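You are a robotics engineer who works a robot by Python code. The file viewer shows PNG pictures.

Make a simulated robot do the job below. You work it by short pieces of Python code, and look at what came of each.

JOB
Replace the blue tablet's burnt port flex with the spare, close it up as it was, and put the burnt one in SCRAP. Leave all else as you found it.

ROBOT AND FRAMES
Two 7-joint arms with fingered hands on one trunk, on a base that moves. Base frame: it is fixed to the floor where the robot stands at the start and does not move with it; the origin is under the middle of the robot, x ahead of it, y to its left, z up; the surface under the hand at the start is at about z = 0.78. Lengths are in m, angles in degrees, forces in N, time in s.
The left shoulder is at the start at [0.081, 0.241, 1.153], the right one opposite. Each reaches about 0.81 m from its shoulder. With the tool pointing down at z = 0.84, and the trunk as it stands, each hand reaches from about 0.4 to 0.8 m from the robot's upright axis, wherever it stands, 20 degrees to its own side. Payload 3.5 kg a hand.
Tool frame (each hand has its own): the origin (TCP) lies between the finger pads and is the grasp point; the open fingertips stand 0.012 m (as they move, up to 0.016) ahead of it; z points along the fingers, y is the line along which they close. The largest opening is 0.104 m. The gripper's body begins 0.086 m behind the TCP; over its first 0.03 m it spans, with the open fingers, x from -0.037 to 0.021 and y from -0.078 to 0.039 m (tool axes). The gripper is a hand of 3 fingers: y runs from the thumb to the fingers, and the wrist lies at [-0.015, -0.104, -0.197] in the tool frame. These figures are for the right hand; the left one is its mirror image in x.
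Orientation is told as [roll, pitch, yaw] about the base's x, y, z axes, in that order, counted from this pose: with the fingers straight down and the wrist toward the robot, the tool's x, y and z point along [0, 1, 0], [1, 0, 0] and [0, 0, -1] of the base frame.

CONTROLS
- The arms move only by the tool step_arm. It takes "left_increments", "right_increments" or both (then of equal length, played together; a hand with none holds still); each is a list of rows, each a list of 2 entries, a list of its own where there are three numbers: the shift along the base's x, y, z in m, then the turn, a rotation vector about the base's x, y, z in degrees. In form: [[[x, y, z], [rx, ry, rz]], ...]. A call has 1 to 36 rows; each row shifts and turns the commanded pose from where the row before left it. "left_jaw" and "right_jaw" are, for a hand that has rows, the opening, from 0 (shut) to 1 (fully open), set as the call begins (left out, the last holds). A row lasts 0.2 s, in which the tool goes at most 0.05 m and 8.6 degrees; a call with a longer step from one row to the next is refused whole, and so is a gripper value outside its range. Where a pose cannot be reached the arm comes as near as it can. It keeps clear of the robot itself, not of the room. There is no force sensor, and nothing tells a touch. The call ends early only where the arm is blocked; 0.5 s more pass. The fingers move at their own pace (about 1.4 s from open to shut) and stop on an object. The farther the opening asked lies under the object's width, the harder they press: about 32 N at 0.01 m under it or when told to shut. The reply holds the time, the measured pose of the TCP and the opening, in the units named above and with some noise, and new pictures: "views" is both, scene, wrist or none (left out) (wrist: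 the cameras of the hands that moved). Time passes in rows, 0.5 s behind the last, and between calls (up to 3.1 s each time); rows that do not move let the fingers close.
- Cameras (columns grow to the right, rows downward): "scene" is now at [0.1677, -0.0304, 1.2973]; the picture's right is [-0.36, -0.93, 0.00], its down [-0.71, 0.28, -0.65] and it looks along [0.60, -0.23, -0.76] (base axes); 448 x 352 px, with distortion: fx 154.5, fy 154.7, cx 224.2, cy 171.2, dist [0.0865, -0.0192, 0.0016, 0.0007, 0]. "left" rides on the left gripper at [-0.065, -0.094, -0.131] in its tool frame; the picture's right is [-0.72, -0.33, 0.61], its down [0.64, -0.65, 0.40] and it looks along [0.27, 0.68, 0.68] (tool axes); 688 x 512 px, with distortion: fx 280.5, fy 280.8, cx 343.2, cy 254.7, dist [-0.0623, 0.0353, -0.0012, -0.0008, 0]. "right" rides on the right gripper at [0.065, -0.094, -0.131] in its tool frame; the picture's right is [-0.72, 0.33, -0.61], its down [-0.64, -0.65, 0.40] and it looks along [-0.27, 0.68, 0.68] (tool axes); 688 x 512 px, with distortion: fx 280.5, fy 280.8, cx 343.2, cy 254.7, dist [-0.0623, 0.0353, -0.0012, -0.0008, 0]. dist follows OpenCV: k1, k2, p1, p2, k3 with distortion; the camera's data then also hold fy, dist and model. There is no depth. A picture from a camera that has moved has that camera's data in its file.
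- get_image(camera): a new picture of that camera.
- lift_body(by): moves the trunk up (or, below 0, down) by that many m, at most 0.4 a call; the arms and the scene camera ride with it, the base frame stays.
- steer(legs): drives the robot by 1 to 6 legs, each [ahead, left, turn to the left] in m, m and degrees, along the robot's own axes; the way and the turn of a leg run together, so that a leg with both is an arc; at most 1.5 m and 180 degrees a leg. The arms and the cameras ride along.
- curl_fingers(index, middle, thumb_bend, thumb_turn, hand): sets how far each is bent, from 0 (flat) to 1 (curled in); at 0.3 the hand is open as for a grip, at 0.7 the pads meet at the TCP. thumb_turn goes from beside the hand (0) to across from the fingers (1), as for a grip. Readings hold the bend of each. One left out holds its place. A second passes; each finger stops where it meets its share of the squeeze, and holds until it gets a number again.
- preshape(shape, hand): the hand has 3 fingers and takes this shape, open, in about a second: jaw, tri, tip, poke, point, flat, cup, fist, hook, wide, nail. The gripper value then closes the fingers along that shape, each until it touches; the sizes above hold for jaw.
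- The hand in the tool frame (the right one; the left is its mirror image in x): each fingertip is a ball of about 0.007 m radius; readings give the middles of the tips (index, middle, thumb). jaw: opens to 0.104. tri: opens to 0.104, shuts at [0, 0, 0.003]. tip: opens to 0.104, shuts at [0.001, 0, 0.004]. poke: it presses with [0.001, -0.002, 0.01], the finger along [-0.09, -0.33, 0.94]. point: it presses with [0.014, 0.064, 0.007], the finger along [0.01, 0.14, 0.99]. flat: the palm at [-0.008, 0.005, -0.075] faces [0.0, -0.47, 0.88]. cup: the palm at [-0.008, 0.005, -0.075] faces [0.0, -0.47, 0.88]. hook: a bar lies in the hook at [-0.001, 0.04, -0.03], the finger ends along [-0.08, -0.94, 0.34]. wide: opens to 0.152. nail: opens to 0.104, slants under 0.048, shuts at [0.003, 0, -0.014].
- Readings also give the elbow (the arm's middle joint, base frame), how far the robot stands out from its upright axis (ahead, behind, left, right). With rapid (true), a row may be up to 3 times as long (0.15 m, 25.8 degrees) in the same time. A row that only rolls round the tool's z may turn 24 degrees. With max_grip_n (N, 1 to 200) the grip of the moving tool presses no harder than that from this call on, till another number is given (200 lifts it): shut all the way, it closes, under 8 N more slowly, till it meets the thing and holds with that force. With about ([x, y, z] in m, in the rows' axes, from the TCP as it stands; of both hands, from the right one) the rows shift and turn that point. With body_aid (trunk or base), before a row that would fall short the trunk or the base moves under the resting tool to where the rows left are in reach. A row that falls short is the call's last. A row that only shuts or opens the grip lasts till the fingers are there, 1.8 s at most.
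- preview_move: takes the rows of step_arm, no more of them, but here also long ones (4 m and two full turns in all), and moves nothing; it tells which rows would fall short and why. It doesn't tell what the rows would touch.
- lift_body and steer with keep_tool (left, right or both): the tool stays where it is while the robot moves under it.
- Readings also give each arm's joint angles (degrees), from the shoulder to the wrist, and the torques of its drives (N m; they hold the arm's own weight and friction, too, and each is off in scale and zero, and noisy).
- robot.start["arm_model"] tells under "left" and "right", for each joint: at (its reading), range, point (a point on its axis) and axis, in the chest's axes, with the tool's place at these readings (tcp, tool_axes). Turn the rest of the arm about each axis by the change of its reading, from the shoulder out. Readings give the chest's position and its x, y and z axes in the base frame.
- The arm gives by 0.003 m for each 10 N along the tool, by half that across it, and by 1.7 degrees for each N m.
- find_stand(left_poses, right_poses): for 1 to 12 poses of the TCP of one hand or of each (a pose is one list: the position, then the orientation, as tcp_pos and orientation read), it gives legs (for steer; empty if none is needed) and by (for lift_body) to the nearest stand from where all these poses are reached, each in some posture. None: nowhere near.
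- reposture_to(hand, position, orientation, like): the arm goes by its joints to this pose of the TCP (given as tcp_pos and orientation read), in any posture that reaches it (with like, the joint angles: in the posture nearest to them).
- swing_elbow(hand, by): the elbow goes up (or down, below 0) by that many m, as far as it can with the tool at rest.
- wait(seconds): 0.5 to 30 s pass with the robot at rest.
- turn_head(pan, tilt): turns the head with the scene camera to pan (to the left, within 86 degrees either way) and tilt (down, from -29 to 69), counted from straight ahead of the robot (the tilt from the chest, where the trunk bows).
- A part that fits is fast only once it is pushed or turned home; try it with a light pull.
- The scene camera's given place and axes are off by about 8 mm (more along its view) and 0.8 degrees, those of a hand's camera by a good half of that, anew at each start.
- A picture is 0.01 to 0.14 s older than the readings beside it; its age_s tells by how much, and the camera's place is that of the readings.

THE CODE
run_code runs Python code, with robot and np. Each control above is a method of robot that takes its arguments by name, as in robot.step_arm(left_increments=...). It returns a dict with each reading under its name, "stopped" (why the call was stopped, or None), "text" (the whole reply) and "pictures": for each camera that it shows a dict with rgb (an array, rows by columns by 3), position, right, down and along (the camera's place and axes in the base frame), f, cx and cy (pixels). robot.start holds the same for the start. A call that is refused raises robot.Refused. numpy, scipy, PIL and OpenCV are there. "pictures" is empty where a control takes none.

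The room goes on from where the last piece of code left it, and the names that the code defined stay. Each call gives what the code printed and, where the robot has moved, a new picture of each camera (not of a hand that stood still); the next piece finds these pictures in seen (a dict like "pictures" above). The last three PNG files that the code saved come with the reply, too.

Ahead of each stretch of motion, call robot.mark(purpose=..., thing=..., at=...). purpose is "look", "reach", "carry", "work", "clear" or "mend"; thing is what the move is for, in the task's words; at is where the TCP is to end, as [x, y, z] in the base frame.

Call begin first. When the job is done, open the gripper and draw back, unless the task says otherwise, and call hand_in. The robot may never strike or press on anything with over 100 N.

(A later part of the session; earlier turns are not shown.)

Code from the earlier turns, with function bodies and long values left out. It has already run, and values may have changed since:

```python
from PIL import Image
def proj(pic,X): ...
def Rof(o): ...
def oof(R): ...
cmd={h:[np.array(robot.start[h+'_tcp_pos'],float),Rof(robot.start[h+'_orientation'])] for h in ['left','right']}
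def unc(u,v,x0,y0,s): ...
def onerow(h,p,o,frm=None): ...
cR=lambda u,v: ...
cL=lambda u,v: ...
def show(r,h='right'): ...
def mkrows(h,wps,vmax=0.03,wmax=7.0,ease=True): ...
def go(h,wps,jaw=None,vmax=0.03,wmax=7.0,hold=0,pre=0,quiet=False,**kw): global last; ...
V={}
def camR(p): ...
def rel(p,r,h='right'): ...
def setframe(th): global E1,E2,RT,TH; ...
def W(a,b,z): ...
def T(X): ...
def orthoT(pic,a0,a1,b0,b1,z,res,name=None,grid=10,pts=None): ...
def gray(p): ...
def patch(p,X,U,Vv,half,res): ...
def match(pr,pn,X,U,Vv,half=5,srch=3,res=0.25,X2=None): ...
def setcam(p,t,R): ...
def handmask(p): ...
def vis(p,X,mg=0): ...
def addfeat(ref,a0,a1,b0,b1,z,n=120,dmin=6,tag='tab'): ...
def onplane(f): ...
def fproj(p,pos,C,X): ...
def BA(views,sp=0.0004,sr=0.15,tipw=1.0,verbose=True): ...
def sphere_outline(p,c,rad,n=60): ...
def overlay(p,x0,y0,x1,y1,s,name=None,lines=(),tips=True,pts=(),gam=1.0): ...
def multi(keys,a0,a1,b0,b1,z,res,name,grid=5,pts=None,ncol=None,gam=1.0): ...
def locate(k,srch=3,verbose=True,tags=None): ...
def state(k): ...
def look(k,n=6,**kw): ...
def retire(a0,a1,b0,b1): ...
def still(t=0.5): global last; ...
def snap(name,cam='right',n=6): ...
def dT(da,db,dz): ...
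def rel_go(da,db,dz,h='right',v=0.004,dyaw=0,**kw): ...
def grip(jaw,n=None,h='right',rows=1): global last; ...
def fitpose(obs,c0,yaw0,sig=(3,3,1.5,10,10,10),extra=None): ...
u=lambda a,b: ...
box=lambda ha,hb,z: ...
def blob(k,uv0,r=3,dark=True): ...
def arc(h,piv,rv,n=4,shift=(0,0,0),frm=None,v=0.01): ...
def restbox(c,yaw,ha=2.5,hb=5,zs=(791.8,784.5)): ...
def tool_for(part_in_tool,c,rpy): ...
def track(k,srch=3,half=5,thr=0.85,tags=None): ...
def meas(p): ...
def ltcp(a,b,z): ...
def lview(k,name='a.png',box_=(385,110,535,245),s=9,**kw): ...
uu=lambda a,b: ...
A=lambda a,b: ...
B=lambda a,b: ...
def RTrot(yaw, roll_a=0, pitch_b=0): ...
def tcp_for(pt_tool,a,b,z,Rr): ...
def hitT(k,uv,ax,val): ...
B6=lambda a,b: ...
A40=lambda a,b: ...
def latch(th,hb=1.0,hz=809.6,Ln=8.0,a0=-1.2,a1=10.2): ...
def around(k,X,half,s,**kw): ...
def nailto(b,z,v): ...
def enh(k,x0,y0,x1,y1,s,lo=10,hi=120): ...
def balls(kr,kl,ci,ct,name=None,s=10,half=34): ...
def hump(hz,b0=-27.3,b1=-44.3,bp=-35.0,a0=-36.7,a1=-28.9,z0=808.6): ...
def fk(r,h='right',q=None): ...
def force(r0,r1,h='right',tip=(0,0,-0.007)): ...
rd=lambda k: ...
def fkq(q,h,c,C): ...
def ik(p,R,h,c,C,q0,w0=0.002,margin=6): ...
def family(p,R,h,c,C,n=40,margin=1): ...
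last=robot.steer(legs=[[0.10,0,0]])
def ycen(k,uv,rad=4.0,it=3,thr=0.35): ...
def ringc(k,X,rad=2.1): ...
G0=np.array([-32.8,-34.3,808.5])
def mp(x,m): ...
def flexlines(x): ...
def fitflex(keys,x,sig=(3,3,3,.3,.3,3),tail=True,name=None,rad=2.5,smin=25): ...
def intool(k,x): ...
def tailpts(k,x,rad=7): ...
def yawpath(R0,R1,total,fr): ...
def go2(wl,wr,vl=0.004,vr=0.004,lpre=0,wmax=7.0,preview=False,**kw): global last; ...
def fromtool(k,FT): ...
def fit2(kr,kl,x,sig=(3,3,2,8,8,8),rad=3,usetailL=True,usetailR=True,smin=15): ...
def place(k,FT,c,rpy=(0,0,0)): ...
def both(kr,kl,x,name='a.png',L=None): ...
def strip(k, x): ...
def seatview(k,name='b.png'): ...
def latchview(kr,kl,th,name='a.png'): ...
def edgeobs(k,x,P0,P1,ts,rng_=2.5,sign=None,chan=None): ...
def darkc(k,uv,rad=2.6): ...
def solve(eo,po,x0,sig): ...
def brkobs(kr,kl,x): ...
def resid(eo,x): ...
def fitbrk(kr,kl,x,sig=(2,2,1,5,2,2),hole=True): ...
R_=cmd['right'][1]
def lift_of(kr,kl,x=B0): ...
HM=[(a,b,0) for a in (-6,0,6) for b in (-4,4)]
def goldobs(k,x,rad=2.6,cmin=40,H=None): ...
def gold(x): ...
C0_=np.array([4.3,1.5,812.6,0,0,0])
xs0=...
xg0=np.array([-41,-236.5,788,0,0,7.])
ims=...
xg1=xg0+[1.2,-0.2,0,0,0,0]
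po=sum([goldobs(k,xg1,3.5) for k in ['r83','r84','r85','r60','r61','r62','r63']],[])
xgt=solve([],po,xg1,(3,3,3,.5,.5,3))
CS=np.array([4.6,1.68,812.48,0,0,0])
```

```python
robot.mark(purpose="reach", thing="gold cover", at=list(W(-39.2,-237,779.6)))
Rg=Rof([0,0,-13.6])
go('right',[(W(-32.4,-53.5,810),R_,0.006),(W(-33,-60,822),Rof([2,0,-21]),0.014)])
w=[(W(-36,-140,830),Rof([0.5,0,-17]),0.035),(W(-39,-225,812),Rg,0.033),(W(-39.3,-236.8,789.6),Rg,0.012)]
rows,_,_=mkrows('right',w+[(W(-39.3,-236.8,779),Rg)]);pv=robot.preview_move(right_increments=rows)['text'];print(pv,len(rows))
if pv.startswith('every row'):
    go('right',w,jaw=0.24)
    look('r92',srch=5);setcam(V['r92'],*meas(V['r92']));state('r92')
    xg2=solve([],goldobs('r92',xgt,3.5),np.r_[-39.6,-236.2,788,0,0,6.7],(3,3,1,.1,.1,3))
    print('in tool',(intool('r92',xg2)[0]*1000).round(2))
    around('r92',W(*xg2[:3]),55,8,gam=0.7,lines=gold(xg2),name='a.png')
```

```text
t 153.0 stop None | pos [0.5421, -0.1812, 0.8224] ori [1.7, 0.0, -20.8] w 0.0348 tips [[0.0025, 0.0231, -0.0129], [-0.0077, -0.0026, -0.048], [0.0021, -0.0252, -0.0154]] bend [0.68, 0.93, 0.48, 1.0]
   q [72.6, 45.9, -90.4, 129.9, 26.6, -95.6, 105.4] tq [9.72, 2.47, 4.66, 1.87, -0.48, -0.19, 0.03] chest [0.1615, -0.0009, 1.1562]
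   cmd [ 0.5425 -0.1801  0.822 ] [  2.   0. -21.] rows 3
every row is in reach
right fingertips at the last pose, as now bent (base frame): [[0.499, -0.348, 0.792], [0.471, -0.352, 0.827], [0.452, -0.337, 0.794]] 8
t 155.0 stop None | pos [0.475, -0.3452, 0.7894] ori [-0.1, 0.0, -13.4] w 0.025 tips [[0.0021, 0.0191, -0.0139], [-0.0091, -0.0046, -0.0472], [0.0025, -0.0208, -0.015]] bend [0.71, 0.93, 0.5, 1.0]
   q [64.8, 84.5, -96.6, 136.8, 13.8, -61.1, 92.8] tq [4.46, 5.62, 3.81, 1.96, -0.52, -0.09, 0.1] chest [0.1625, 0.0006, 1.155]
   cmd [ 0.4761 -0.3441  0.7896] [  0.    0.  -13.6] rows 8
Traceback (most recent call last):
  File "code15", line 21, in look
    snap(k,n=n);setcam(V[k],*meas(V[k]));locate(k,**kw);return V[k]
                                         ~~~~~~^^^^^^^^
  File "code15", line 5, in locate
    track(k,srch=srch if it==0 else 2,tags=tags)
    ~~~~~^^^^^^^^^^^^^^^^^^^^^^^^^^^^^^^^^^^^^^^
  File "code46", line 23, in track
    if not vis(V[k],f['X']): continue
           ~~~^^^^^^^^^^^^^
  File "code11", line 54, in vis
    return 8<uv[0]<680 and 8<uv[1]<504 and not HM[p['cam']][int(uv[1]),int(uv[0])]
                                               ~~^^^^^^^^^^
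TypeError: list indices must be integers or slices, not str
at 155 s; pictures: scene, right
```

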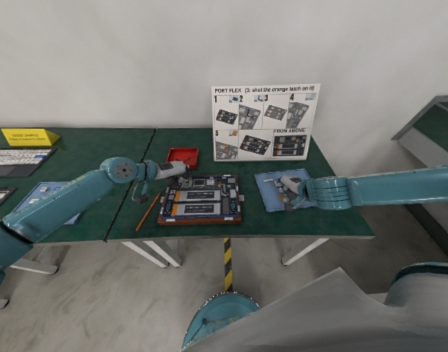

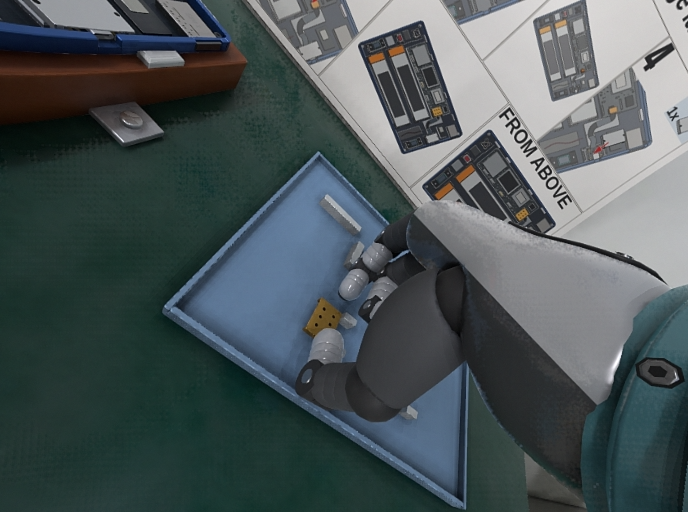

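```python
GH=[(a,b,0) for a in (-6,0,6) for b in (-4,4)]
HM={'right':handmask({'cam':'right'}),'left':handmask({'cam':'left'})}
def goldobs(k,x,rad=2.6,cmin=30):
    po=[]
    for m in GH:
        uv0=proj(V[k],mp(x,[m]))[0]
        if not(8<uv0[0]<680 and 8<uv0[1]<504): continue
        uv,c=darkc(k,uv0,rad);uv,c=darkc(k,uv,2.2)
        im=V[k]['rgb'].astype(float);th=np.linspace(0,2*np.pi,12,endpoint=False)
        ring=np.array([im[int(round(uv[1]+3.0*np.sin(t))),int(round(uv[0]+3.0*np.cos(t)))] for t in th])
        if c>cmin and np.mean(ring[:,0]-ring[:,2]>25)>0.8: po.append((k,m,uv,0.2))
    return po
def gold(x):
    th=np.linspace(0,2*np.pi,13)
    return [mp(x,box(12,9,0)),mp(x,[(-12,9,0),(-12,9,-4),(-12,-9,-4),(-12,-9,0)]),mp(x,[(12,9,0),(12,9,-4)])]+[mp(x,np.array(m)+0.9*np.c_[np.cos(th),np.sin(th),0*th]) for m in GH]
setcam(V['r92'],*meas(V['r92']));state('r92')
xg2=solve([],goldobs('r92',xgt,3.5),np.r_[-39.6,-236.2,788,0,0,6.7],(3,3,.3,.1,.1,3))
print('in tool',(intool('r92',xg2)[0]*1000).round(2))
po=sum([goldobs(k,xgt,3.5) for k in ['r83','r84','r85','r92']],[]);solve([],po,xgt,(3,3,3,.1,.1,3))
around('r92',W(*xg2[:3]),55,8,gam=0.7,lines=gold(xg2),name='a.png')
```

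```text
tcpT [ -39.93 -238.22  789.4 ] ori [ -0.1   0.  -13.4] cmdT [ -39.3 -236.8  789.6] index [ -21.2 -233.9  803.3] thumb [ -60.9 -238.1  804.4] mid [ -41.  -236.   803.8]
pose [ -39.81 -236.57  788.03   -0.01   -0.      6.31] +- [0.2 0.1 0.3 0.1 0.1 0.6] n 0 5 rms 0.32
in tool [1.63 0.31 1.36]
pose [ -40.18 -236.28  788.74    0.08   -0.31    6.56] +- [0.1 0.  0.1 0.1 0.1 0.3] n 0 23 rms 1.4
at 155 s; pictures: a.png
```

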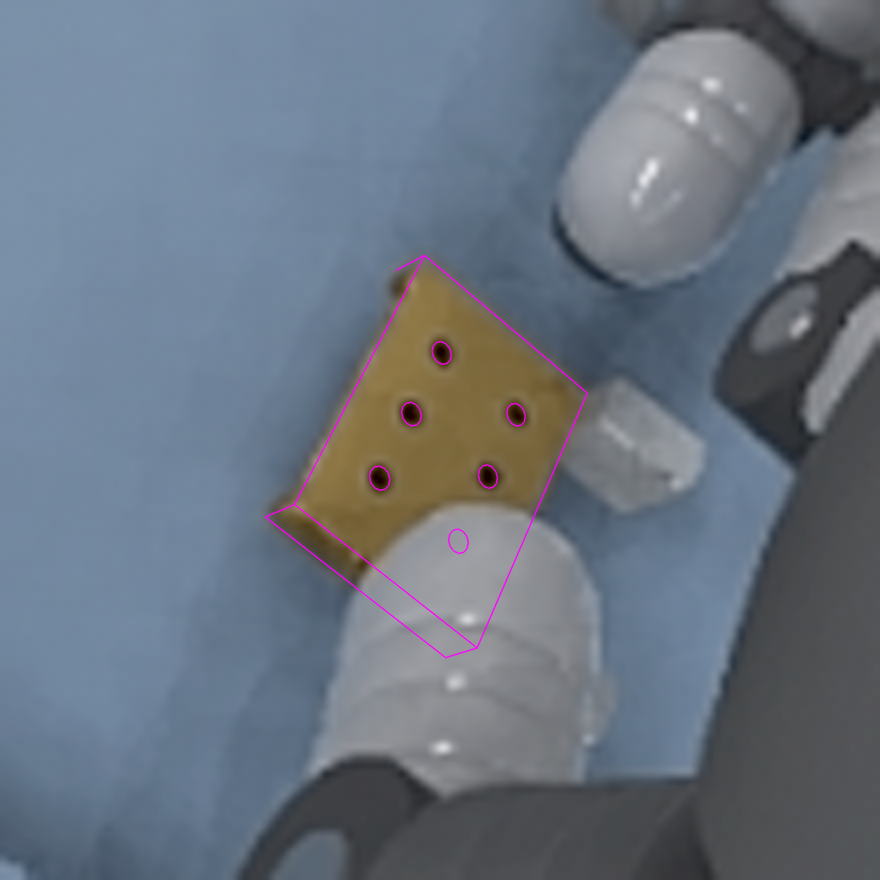

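```python
rel_go(0.9,0.2,-9.6,v=0.0033)
grip(0.0,7)
snap('r93');setcam(V['r93'],*meas(V['r93']));state('r93');print(force(rd('r92'),rd('r93')))
xg3=solve([],goldobs('r93',xg2,3.5),xg2+[0,0,0.3,0,0,0],(3,3,.5,3,3,3));print('in tool',(intool('r93',xg3)[0]*1000).round(2))
ims=[around('r93',W(*xg3[:3]),50,8,gam=0.7,lines=gold(xg3))]
if 0.015<last['right_gripper_width']<0.021:
    robot.mark(purpose="carry", thing="gold cover", at=list(W(5.4,0,804)))
    go('right',[(cmd['right'][0]+dT(-0.1,0.8,3),cmd['right'][1],0.003),(cmd['right'][0]+dT(-0.2,2,12),cmd['right'][1],0.005)])
    snap('r94');setcam(V['r94'],*meas(V['r94']));state('r94')
    xq_=fromtool('r94',intool('r93',xg3))
    xg4=solve([],goldobs('r94',xq_,3.5),xq_,(3,3,.5,3,3,3));print('in tool',(intool('r94',xg4)[0]*1000).round(2))
    ims.append(around('r94',W(*xg4[:3]),50,8,gam=0.7,lines=gold(xg4)))
Image.fromarray(np.hstack(ims)).save('a.png')
```

```text
t 156.0 stop None | pos [0.4772, -0.3449, 0.779] ori [-0.1, -0.1, -13.4] w 0.025 tips [[0.0021, 0.0191, -0.0139], [-0.0091, -0.0046, -0.0472], [0.0025, -0.0208, -0.015]] bend [0.71, 0.93, 0.5, 1.0]
   q [63.8, 83.2, -96.9, 135.2, 12.4, -60.6, 93.8] tq [5.42, 5.7, 4.09, 1.9, -0.39, -0.03, 0.01] chest [0.1625, 0.0005, 1.155]
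   cmd [ 0.477  -0.3442  0.78  ] [  0.    0.  -13.6] rows 3
t 157.1 stop None | pos [0.4771, -0.3445, 0.7809] ori [-0.1, -0.1, -13.4] w 0.0187 tips [[0.0029, 0.016, -0.0137], [-0.0086, -0.0029, -0.051], [0.0019, -0.0176, -0.0154]] bend [0.72, 0.96, 0.5, 1.0]
   q [63.9, 83.3, -96.9, 135.3, 12.5, -60.7, 93.7] tq [5.04, 6.59, 3.75, 2.07, -0.3, -0.08, 0.01] chest [0.1624, 0.0006, 1.155]
  tcpT [ -38.2  -236.85  780.9 ] ori [ -0.1  -0.1 -13.4] cmdT [ -38.4 -236.6  780. ] index [ -22.7 -232.1  794.6] thumb [ -55.9 -237.   796.3] mid [ -39.3 -234.5  795.4]
(array([ 1.8,  0.9, -1.7]), array([ 0.8 ,  0.59,  0.16, -0.3 ,  0.07,  0.11, -0.06]))
pose [ -38.73 -235.84  788.41   -0.3    -1.45    6.45] +- [0.4 0.2 0.5 1.3 1.2 0.6] n 0 5 rms 0.32
in tool [ 1.05 -0.4  -7.52]
t 158.1 stop None | pos [0.4776, -0.3425, 0.7912] ori [-0.1, -0.1, -13.4] w 0.0177 tips [[0.0029, 0.016, -0.0137], [-0.0094, -0.0018, -0.0575], [0.0021, -0.018, -0.0141]] bend [0.72, 1.0, 0.5, 1.0]
   q [64.9, 84.0, -95.8, 137.0, 14.6, -61.9, 92.5] tq [5.09, 6.19, 4.02, 2.06, -0.41, -0.1, 0.04] chest [0.1625, 0.0006, 1.155]
   cmd [ 0.4775 -0.3422  0.792 ] [  0.    0.  -13.6] rows 3
  tcpT [ -38.41 -234.8   791.2 ] ori [ -0.1  -0.1 -13.4] cmdT [ -38.6 -234.6  792. ] index [ -22.9 -230.1  804.9] thumb [ -56.6 -234.8  805.3] mid [ -39.7 -232.4  805.1]
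pose [ -39.29 -233.66  798.66   -1.63   -0.15    7.02] +- [0.4 0.2 0.5 1.5 1.4 0.7] n 0 6 rms 12.98
in tool [ 1.22 -0.73 -7.47]
at 158 s; pictures: scene, right, a.png
```

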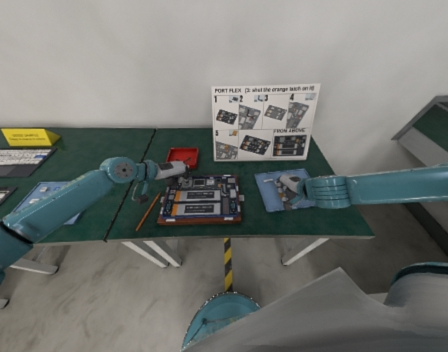

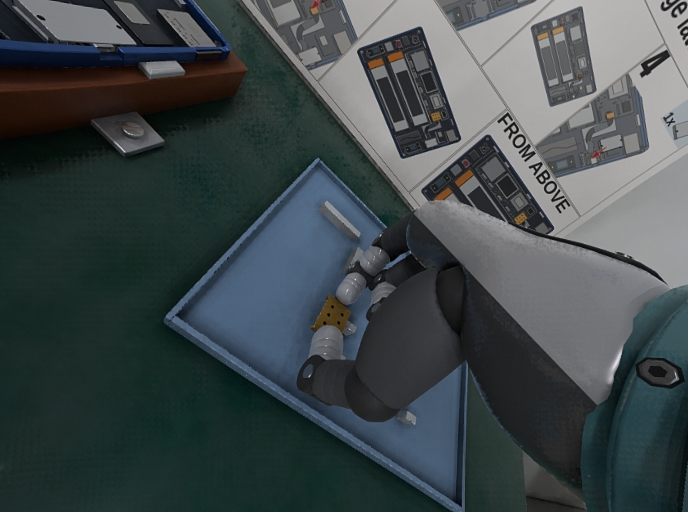

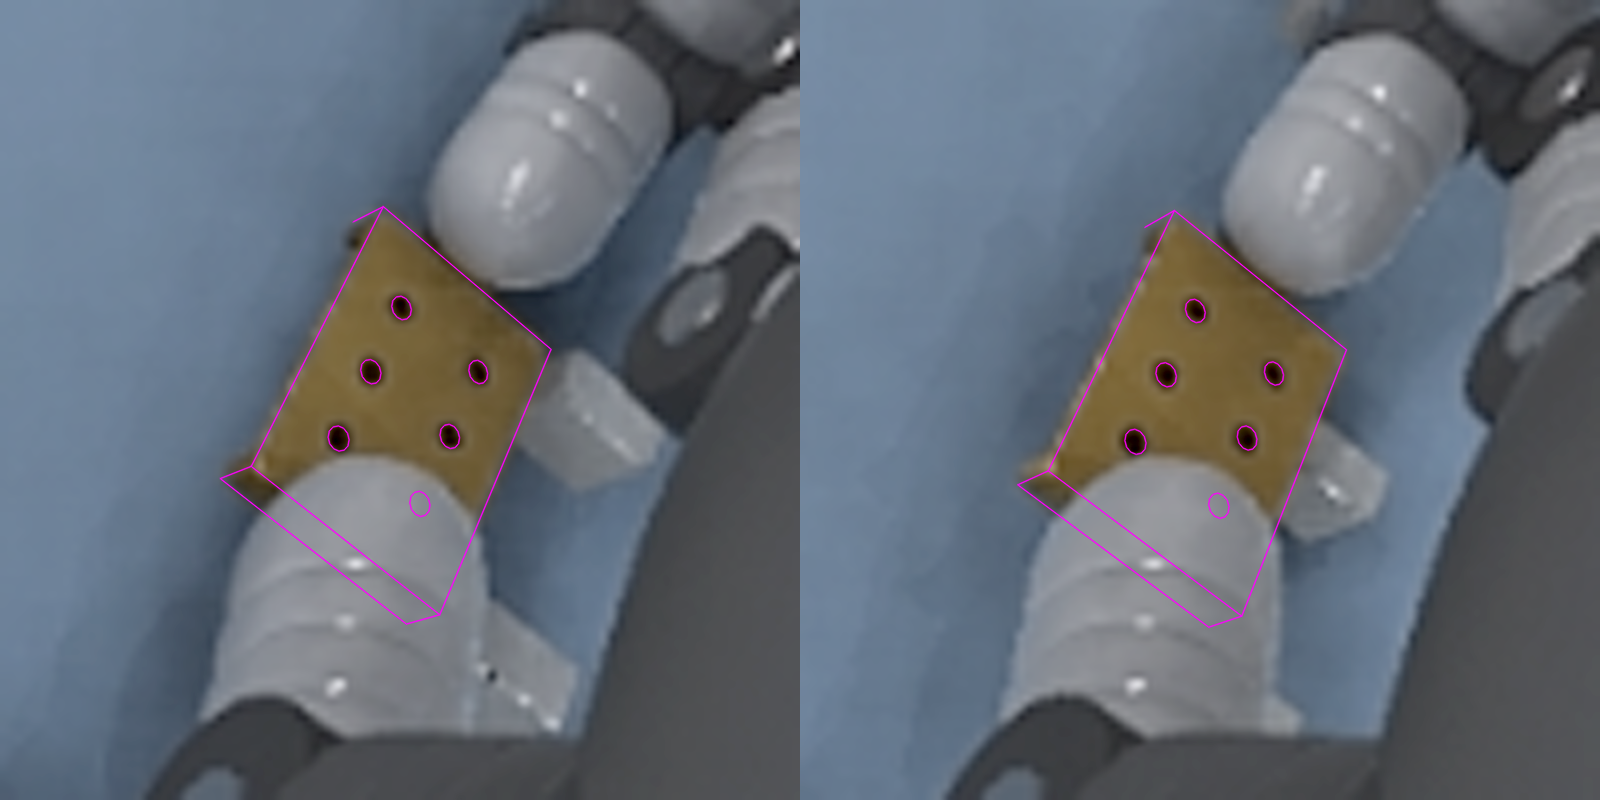

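```python
GH5=[m for m in GH if m!=(-6,-4,0)]
def gobs(k,x,rad=3.0): return [o for o in goldobs(k,x,rad) if o[1]!=(-6,-4,0) or V[k]['cam']=='left']
xg4=solve([],gobs('r94',xq_),xq_,(3,3,.5,2,2,3));FG=intool('r94',xg4);FG=(FG[0]+np.array([0.25,-0.35,-0.5])/1000,FG[1])
pG,RG_=place('r94',FG,CS[:3]+[0,0,8],(-0.7,0,0));print(T(pG),oof(RG_))
w=[(W(-36,-222,820),Rof([0,0,-14.5]),0.025),(W(-18,-125,840),Rof([0,0,-17]),0.04),(pG+dT(-3,-22,16),RG_,0.035),(pG,RG_,0.011)]
rows,_,_=mkrows('right',w+[(pG+[0,0,-0.014],RG_)]);pv=robot.preview_move(right_increments=rows)['text'];print(pv,len(rows))
if pv.startswith('every row'):
    robot.mark(purpose="carry", thing="gold cover", at=list(pG+[0,0,-0.008]))
    go('right',w)
    look('r95',srch=5);snap('l45','left',n=12);locate('l45',srch=4,verbose=False)
    xq_=fromtool('r95',FG);xg5=solve([],gobs('r95',xq_,3.5),xq_,(3,3,.5,3,3,3))
    def gview(kr,kl,x,name='a.png'):
        a=overlay(V[kr],295,275,375,355,10,None,lines=gold(x),tips=False,gam=0.7)
        b=overlay(V[kl],375,140,445,204,13,None,lines=gold(x),tips=False,gam=0.55)[:800]
        Image.fromarray(np.hstack([a,b])).save(name)
    gview('r95','l45',xg5)
```

```text
pose [ -39.43 -233.6   798.73   -0.36   -1.59    6.96] +- [0.4 0.2 0.5 1.2 1.  0.6] n 0 5 rms 0.22
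[  5.40196643   0.26779644 813.23093151] [ -0.35085863   1.58292586 -20.56779089]
every row is in reach
right fingertips at the last pose, as now bent (base frame): [[0.615, -0.14, 0.812], [0.595, -0.145, 0.857], [0.583, -0.129, 0.814]] 10
t 160.4 stop None | pos [0.5994, -0.1362, 0.814] ori [-0.9, 1.5, -20.3] w 0.0176 tips [[0.0029, 0.016, -0.0137], [-0.0094, -0.0018, -0.0575], [0.0021, -0.018, -0.0141]] bend [0.72, 1.0, 0.5, 1.0]
   q [75.8, 33.3, -89.3, 112.4, 31.8, -93.3, 99.9] tq [11.11, 1.56, 5.03, 1.73, -0.6, -0.07, 0.1] chest [0.1625, 0.0006, 1.1553]
   cmd [ 0.5992 -0.1366  0.8132] [ -0.35   1.58 -20.57] rows 10
r95 n 123 med 0.1 vis-meas [-0.14 -0.63 -1.33  0.08 -0.06 -0.02]
  tcpT [  5.35   0.09 812.67] ori [ -0.81   1.47 -20.32] cmdT [  5.4    0.27 813.23] index [ 21.7   3.1 825.9] thumb [-12.3   2.5 827.2] mid [  4.7   2.8 826.6]
pose [  4.34   1.79 820.7   -2.02   0.4    0.1 ] +- [0.3 0.2 0.5 1.4 1.1 0.6] n 0 5 rms 0.25
at 160 s; pictures: scene, right, a.png
```

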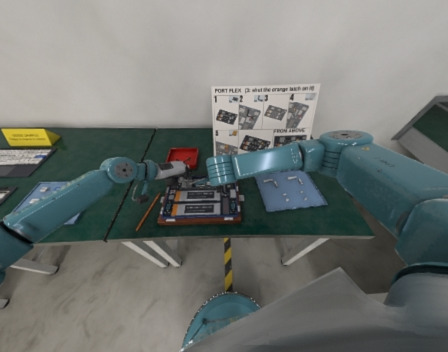

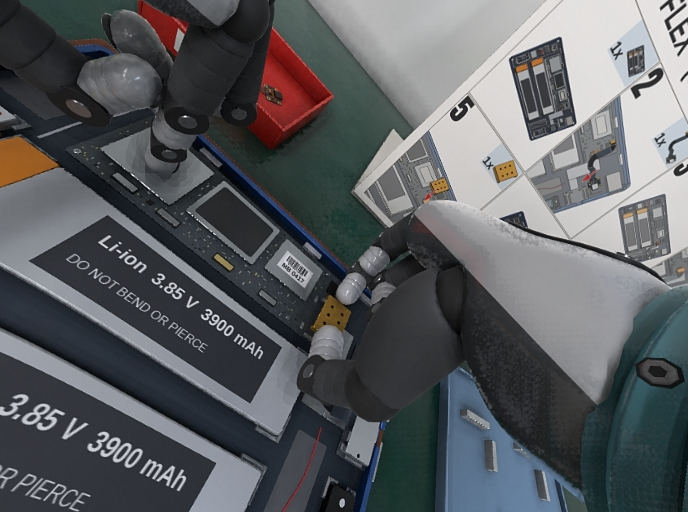

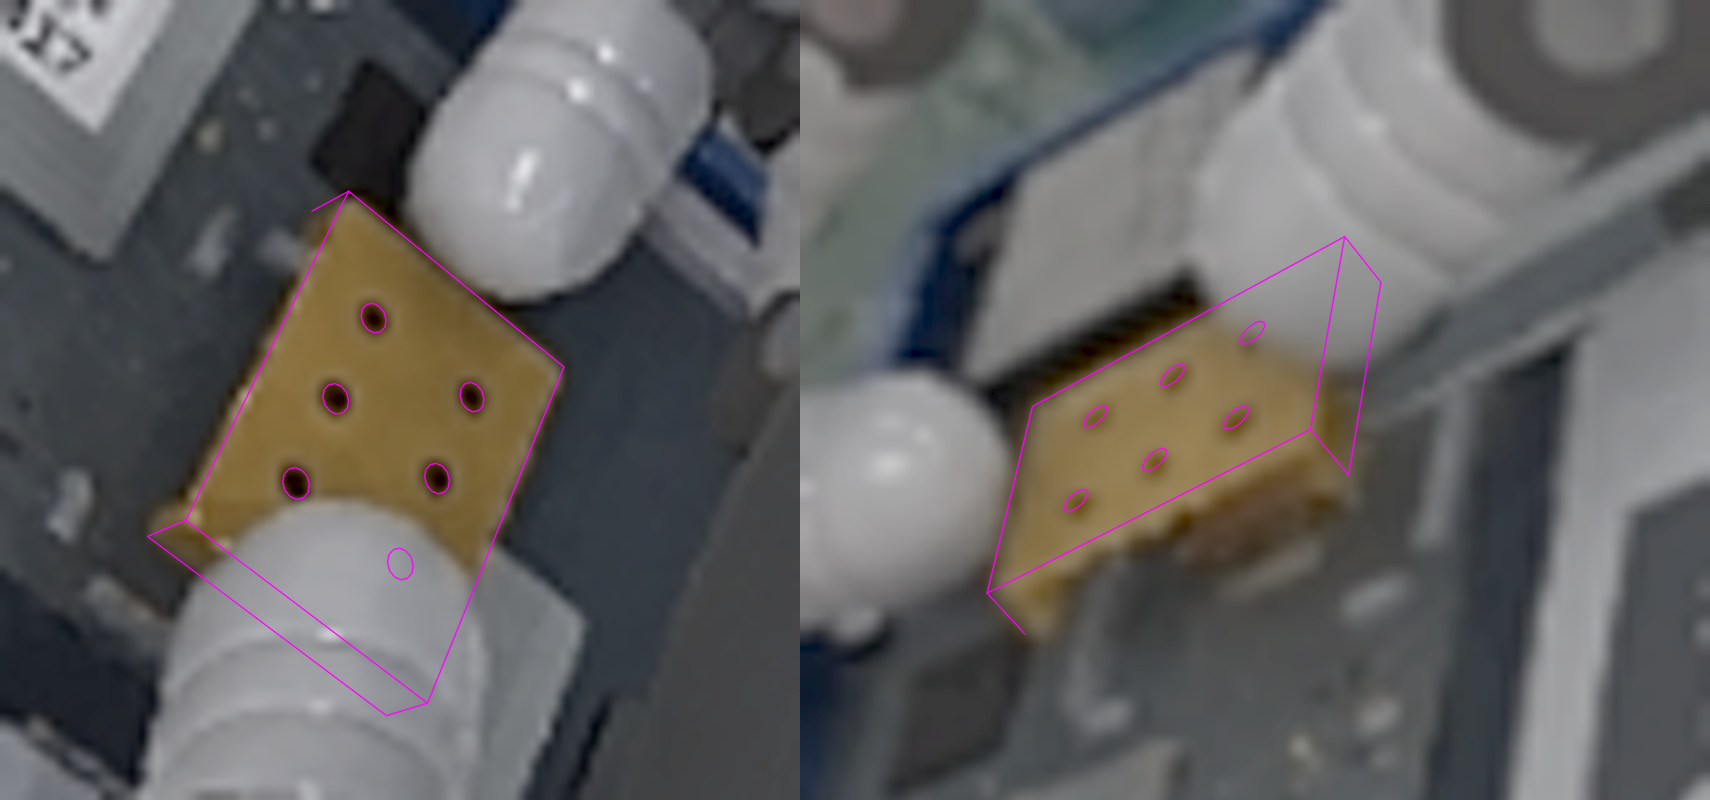

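```python
def fitgold(kr,kl,x,sig=(2,2,1,3,3,3)):
    x0=x
    for it in range(2):
        po=gobs(kr,x,2.6)
        for m in GH5:
            uv,c=darkc(kl,proj(V[kl],mp(x,[m]))[0],1.6)
            if c>5: po.append((kl,m,uv,0.35))
        yl=lambda g:(g[...,0]+g[...,1])/2-g[...,2]+0.3*g.mean(2)
        eo=edgeobs(kl,x,(12,-9,0),(-12,-9,0),np.linspace(0.1,0.5,4),rng_=1.5)
        x=solve(eo,po,x0,sig)
    return x
xg6=fitgold('r95','l45',xg5)
gview('r95','l45',xg6,'b.png')
FG=intool('r95',xg6);print((FG[0]*1000).round(2))
pa,Ra1=place('r95',FG,CS[:3]+[0,0,5.5],(-0.4,0,0));pb,_=place('r95',FG,CS[:3]+[0,0,2.2],(-0.4,0,0))
print(T(pb),oof(Ra1))
go('right',[(pa,Ra1,0.002),(pb,Ra1,0.0017)],wmax=3)
look('r96',srch=5);snap('l46','left',n=12);locate('l46',srch=4,verbose=False)
xg7=fitgold('r96','l46',fromtool('r96',FG),sig=(1,1,.6,2,2,2))
print(force(rd('r95'),rd('r96')))
gview('r96','l46',xg7)
```

```text
pose [  4.6    1.58 820.28  -2.96   0.4   -0.11] +- [0.1 0.1 0.2 0.9 0.9 0.5] n 4 10 rms 0.29
pose [  4.6    1.58 820.28  -2.96   0.33  -0.11] +- [0.1 0.1 0.2 0.9 0.9 0.5] n 4 10 rms 0.29
[ 1.38 -0.95 -7.61]
[  5.44557123   0.70822449 807.57405651] [  2.21212905   1.27412585 -20.40325424]
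t 161.5 stop None | pos [0.5981, -0.1373, 0.808] ori [2.0, 0.8, -20.2] w 0.0176 tips [[0.0029, 0.016, -0.0137], [-0.0094, -0.0018, -0.0575], [0.0021, -0.018, -0.0141]] bend [0.72, 1.0, 0.5, 1.0]
   q [74.2, 34.9, -89.3, 113.4, 29.3, -90.6, 101.5] tq [10.71, 1.41, 4.83, 1.26, -0.57, -0.22, 0.05] chest [0.1624, 0.0007, 1.1553]
   cmd [ 0.5994 -0.1362  0.8076] [  2.21   1.27 -20.4 ] rows 4
r96 n 122 med 0.11 vis-meas [ 0.87  0.89 -1.53  0.    0.13 -0.09]
  tcpT [  5.51   0.13 806.47] ori [  1.96   0.92 -20.29] cmdT [  5.45   0.71 807.57] index [ 21.7   2.5 820. ] thumb [-12.3   1.8 820.9] mid [  4.7   2.2 820.5]
pose [  4.8    1.25 814.03   0.02   0.    -0.22] +- [0.1 0.1 0.2 0.9 0.9 0.5] n 4 10 rms 0.59
pose [  4.81   1.25 814.03   0.07   0.01  -0.21] +- [0.1 0.1 0.2 0.9 0.9 0.5] n 4 10 rms 0.57
(array([-0.3,  0.5,  0.8]), array([-0.11, -0.52,  0.09, -0.19, -0.01, -0.02, -0.03]))
at 162 s; pictures: scene, right, b.png, a.png
```

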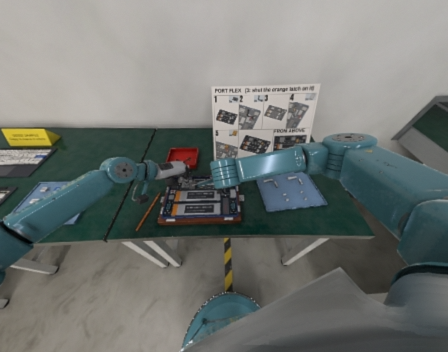

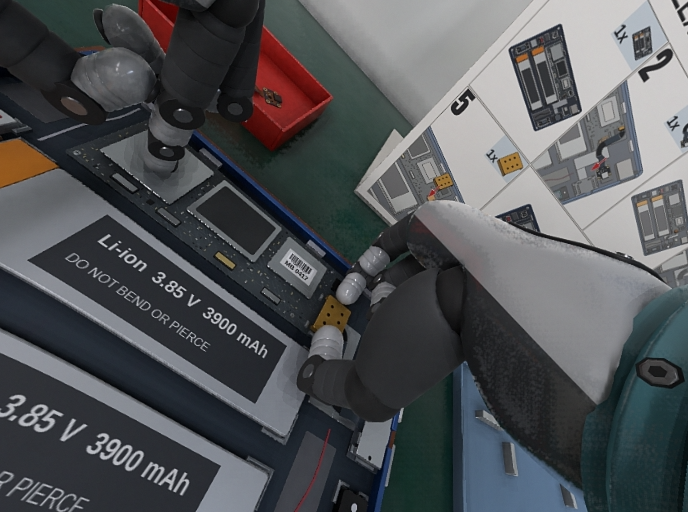

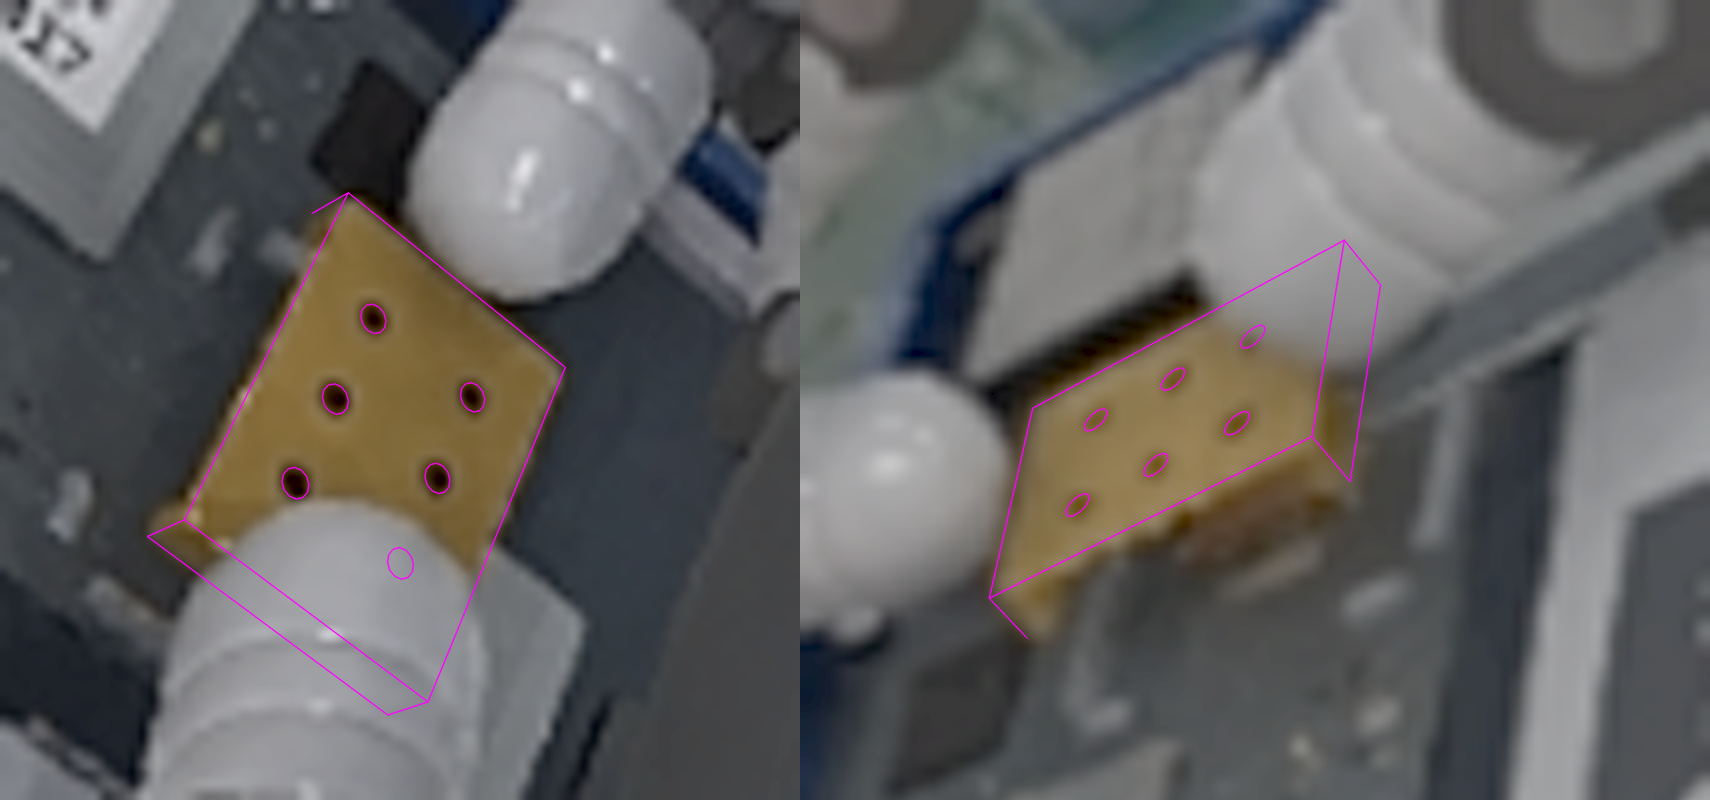

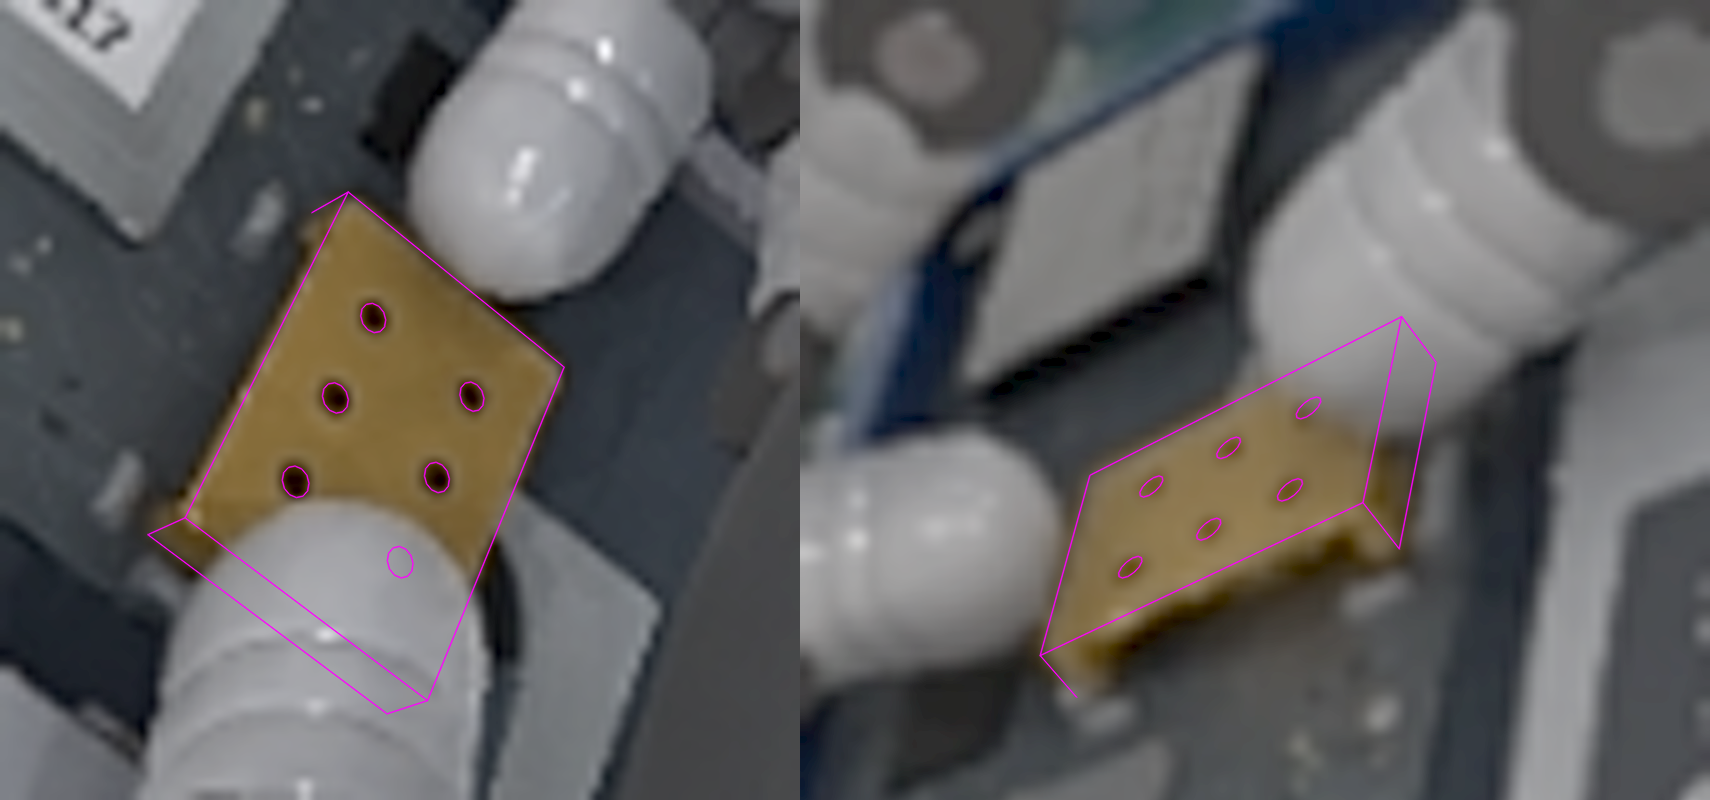

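```python
p_=cmd['right'][0].copy();R_=cmd['right'][1]
robot.mark(purpose="work", thing="gold cover", at=list(p_+dT(-0.2,0.5,-6.5)))
go('right',[(p_+dT(-0.2,0.5,-0.4),R_,0.0007),(p_+dT(-0.2,0.5,-1.8),R_,0.0008),(p_+dT(-0.2,0.5,-6.5),R_,0.0016)])
look('r97',srch=5);snap('l47','left',n=12);locate('l47',srch=4,verbose=False)
xg8=fitgold('r97','l47',CS,sig=(1,1,1,2,2,2))
print(force(rd('r96'),rd('r97')))
gview('r97','l47',CS)
```

```text
t 163.1 stop None | pos [0.5976, -0.1356, 0.8037] ori [2.1, 0.9, -20.2] w 0.0124 tips [[0.0045, 0.0097, -0.0157], [-0.0078, -0.002, -0.0588], [0.0037, -0.0147, -0.0159]] bend [0.75, 1.0, 0.5, 1.0]
   q [73.7, 34.7, -89.5, 113.2, 28.6, -90.3, 101.7] tq [10.21, 3.24, 4.34, -0.39, -0.97, -0.11, 0.12] chest [0.1627, 0.0004, 1.1551]
   cmd [ 0.5993 -0.1357  0.8011] [  2.21   1.27 -20.4 ] rows 6
r97 n 124 med 0.1 vis-meas [-0.54  0.05 -1.04 -0.1  -0.08  0.02]
  tcpT [  3.05   0.72 802.66] ori [  2.03   0.79 -20.18] cmdT [  5.25   1.21 801.07] index [ 13.    4.6 818.4] thumb [-11.4   3.9 818.9] mid [  0.8   4.3 818.6]
pose [  4.85   2.22 811.99  -0.58   1.26   0.01] +- [0.2 0.2 0.2 1.1 1.6 1. ] n 2 7 rms 1.29
pose [  4.9    2.2  811.94  -0.66   1.21   0.02] +- [0.2 0.2 0.2 1.1 1.7 1. ] n 2 7 rms 1.46
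(array([-5. , -1.4,  5.4]), array([-0.01,  0.87,  0.06,  0.22,  0.02,  0.05,  0.02]))
at 163 s; pictures: scene, right, a.png
```

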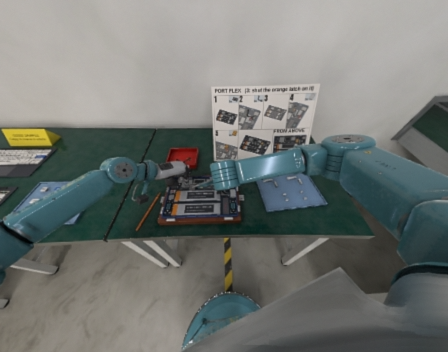

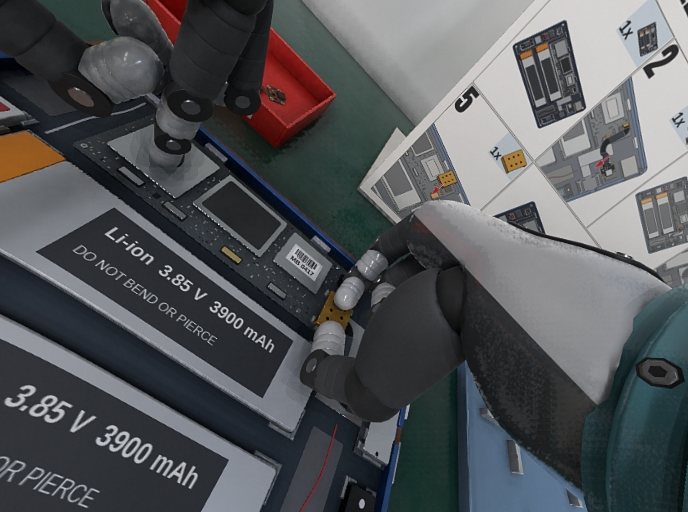

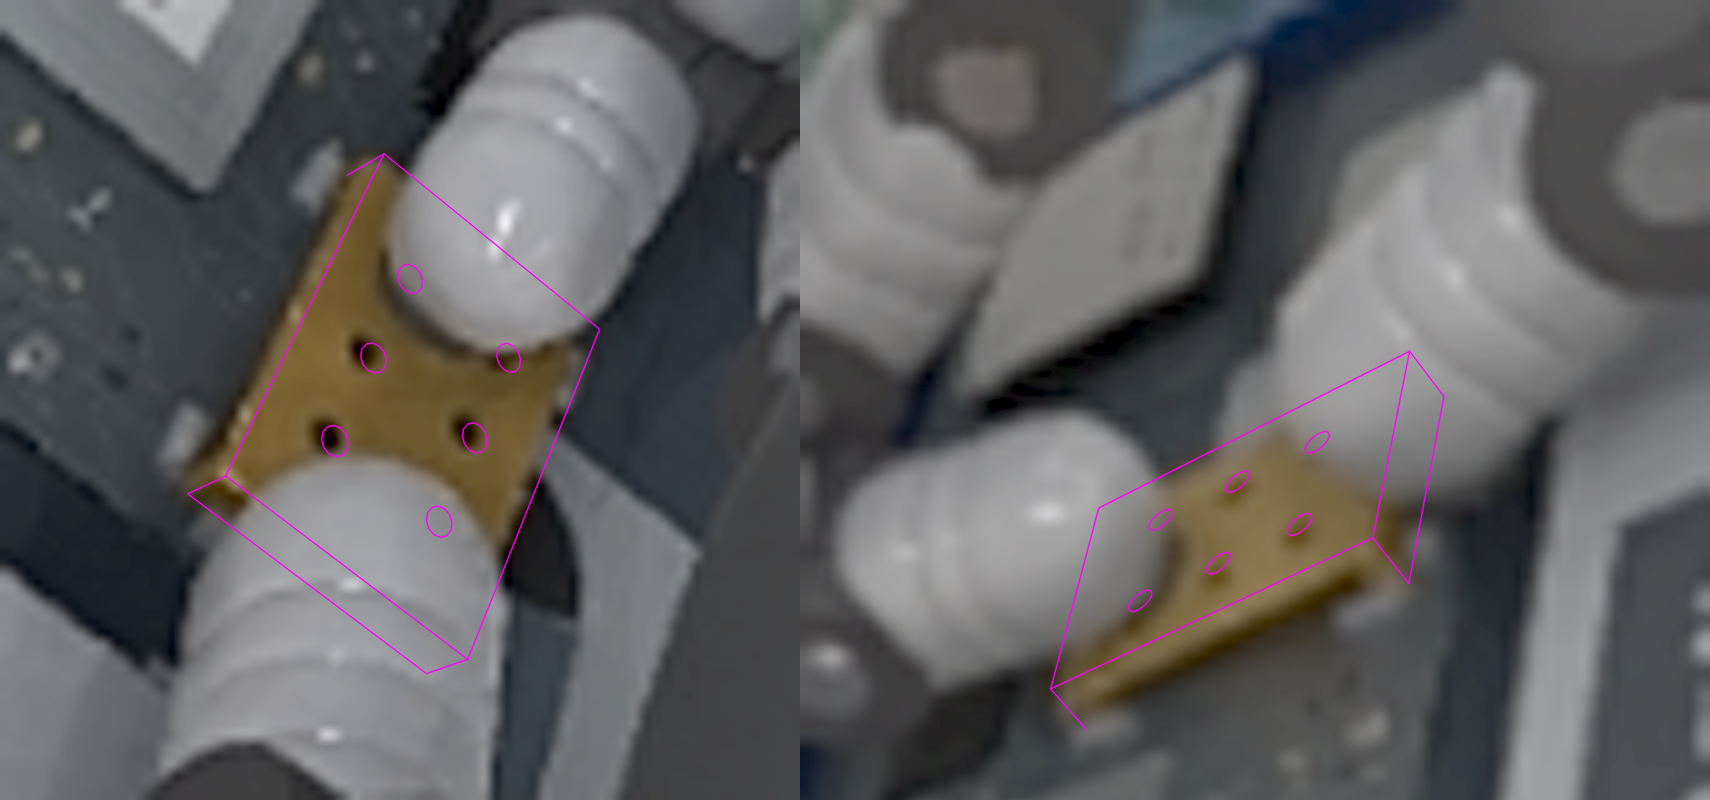

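```python
robot.mark(purpose="mend", thing="gold cover", at=list(W(5.5,0.5,804.5)))
go('right',[(W(5.3,1.0,805),R_,0.004),(W(5.4,0.6,806.8),R_,0.002)],jaw=0.235)
look('r98',srch=5);snap('l48','left',n=12);locate('l48',srch=4,verbose=False)
xg9=fitgold('r98','l48',xg8*[1,1,1,0,0,0],sig=(1,1,1,2,2,2))
po=sum([goldobs(k,CS) for k in ['r2b','r3b','r4']],[])
print('orig views at this height:');solve([],po,np.r_[xg9[:3],0,0,0],(2,2,.01,.01,.01,2))
gview('r98','l48',xg9)
```

```text
t 164.0 stop None | pos [0.5981, -0.1375, 0.806] ori [2.0, 0.8, -20.2] w 0.0248 tips [[0.0024, 0.0204, -0.0137], [-0.0077, -0.0046, -0.0482], [0.0019, -0.0206, -0.0151]] bend [0.71, 0.93, 0.5, 1.0]
   q [74.0, 35.0, -89.1, 113.5, 29.1, -90.6, 101.4] tq [11.38, 1.1, 5.17, 1.82, -0.48, -0.13, 0.05] chest [0.1619, 0.0002, 1.1561]
   cmd [ 0.5993 -0.1363  0.8068] [  2.21   1.27 -20.4 ] rows 2
r98 n 122 med 0.11 vis-meas [ 0.52  0.55 -0.17 -0.01  0.11 -0.12]
  tcpT [  5.23  -0.39 805.83] ori [  1.95   0.9  -20.32] cmdT [  5.4   0.6 806.8] index [ 25.9   1.4 819.3] thumb [-15.1   1.1 821.3] mid [  5.4   1.3 820.3]
pose [  4.77   2.14 811.97   0.08  -0.38   0.43] +- [0.1 0.1 0.2 0.9 0.9 0.5] n 3 10 rms 0.22
pose [  4.77   2.15 811.98   0.03  -0.35   0.42] +- [0.1 0.1 0.2 0.9 0.9 0.5] n 3 10 rms 0.22
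orig views at this height:
pose [  4.87   2.01 811.98  -0.    -0.    -0.36] +- [0.  0.  0.  0.  0.  0.4] n 0 15 rms 0.42
at 164 s; pictures: scene, right, a.png
```

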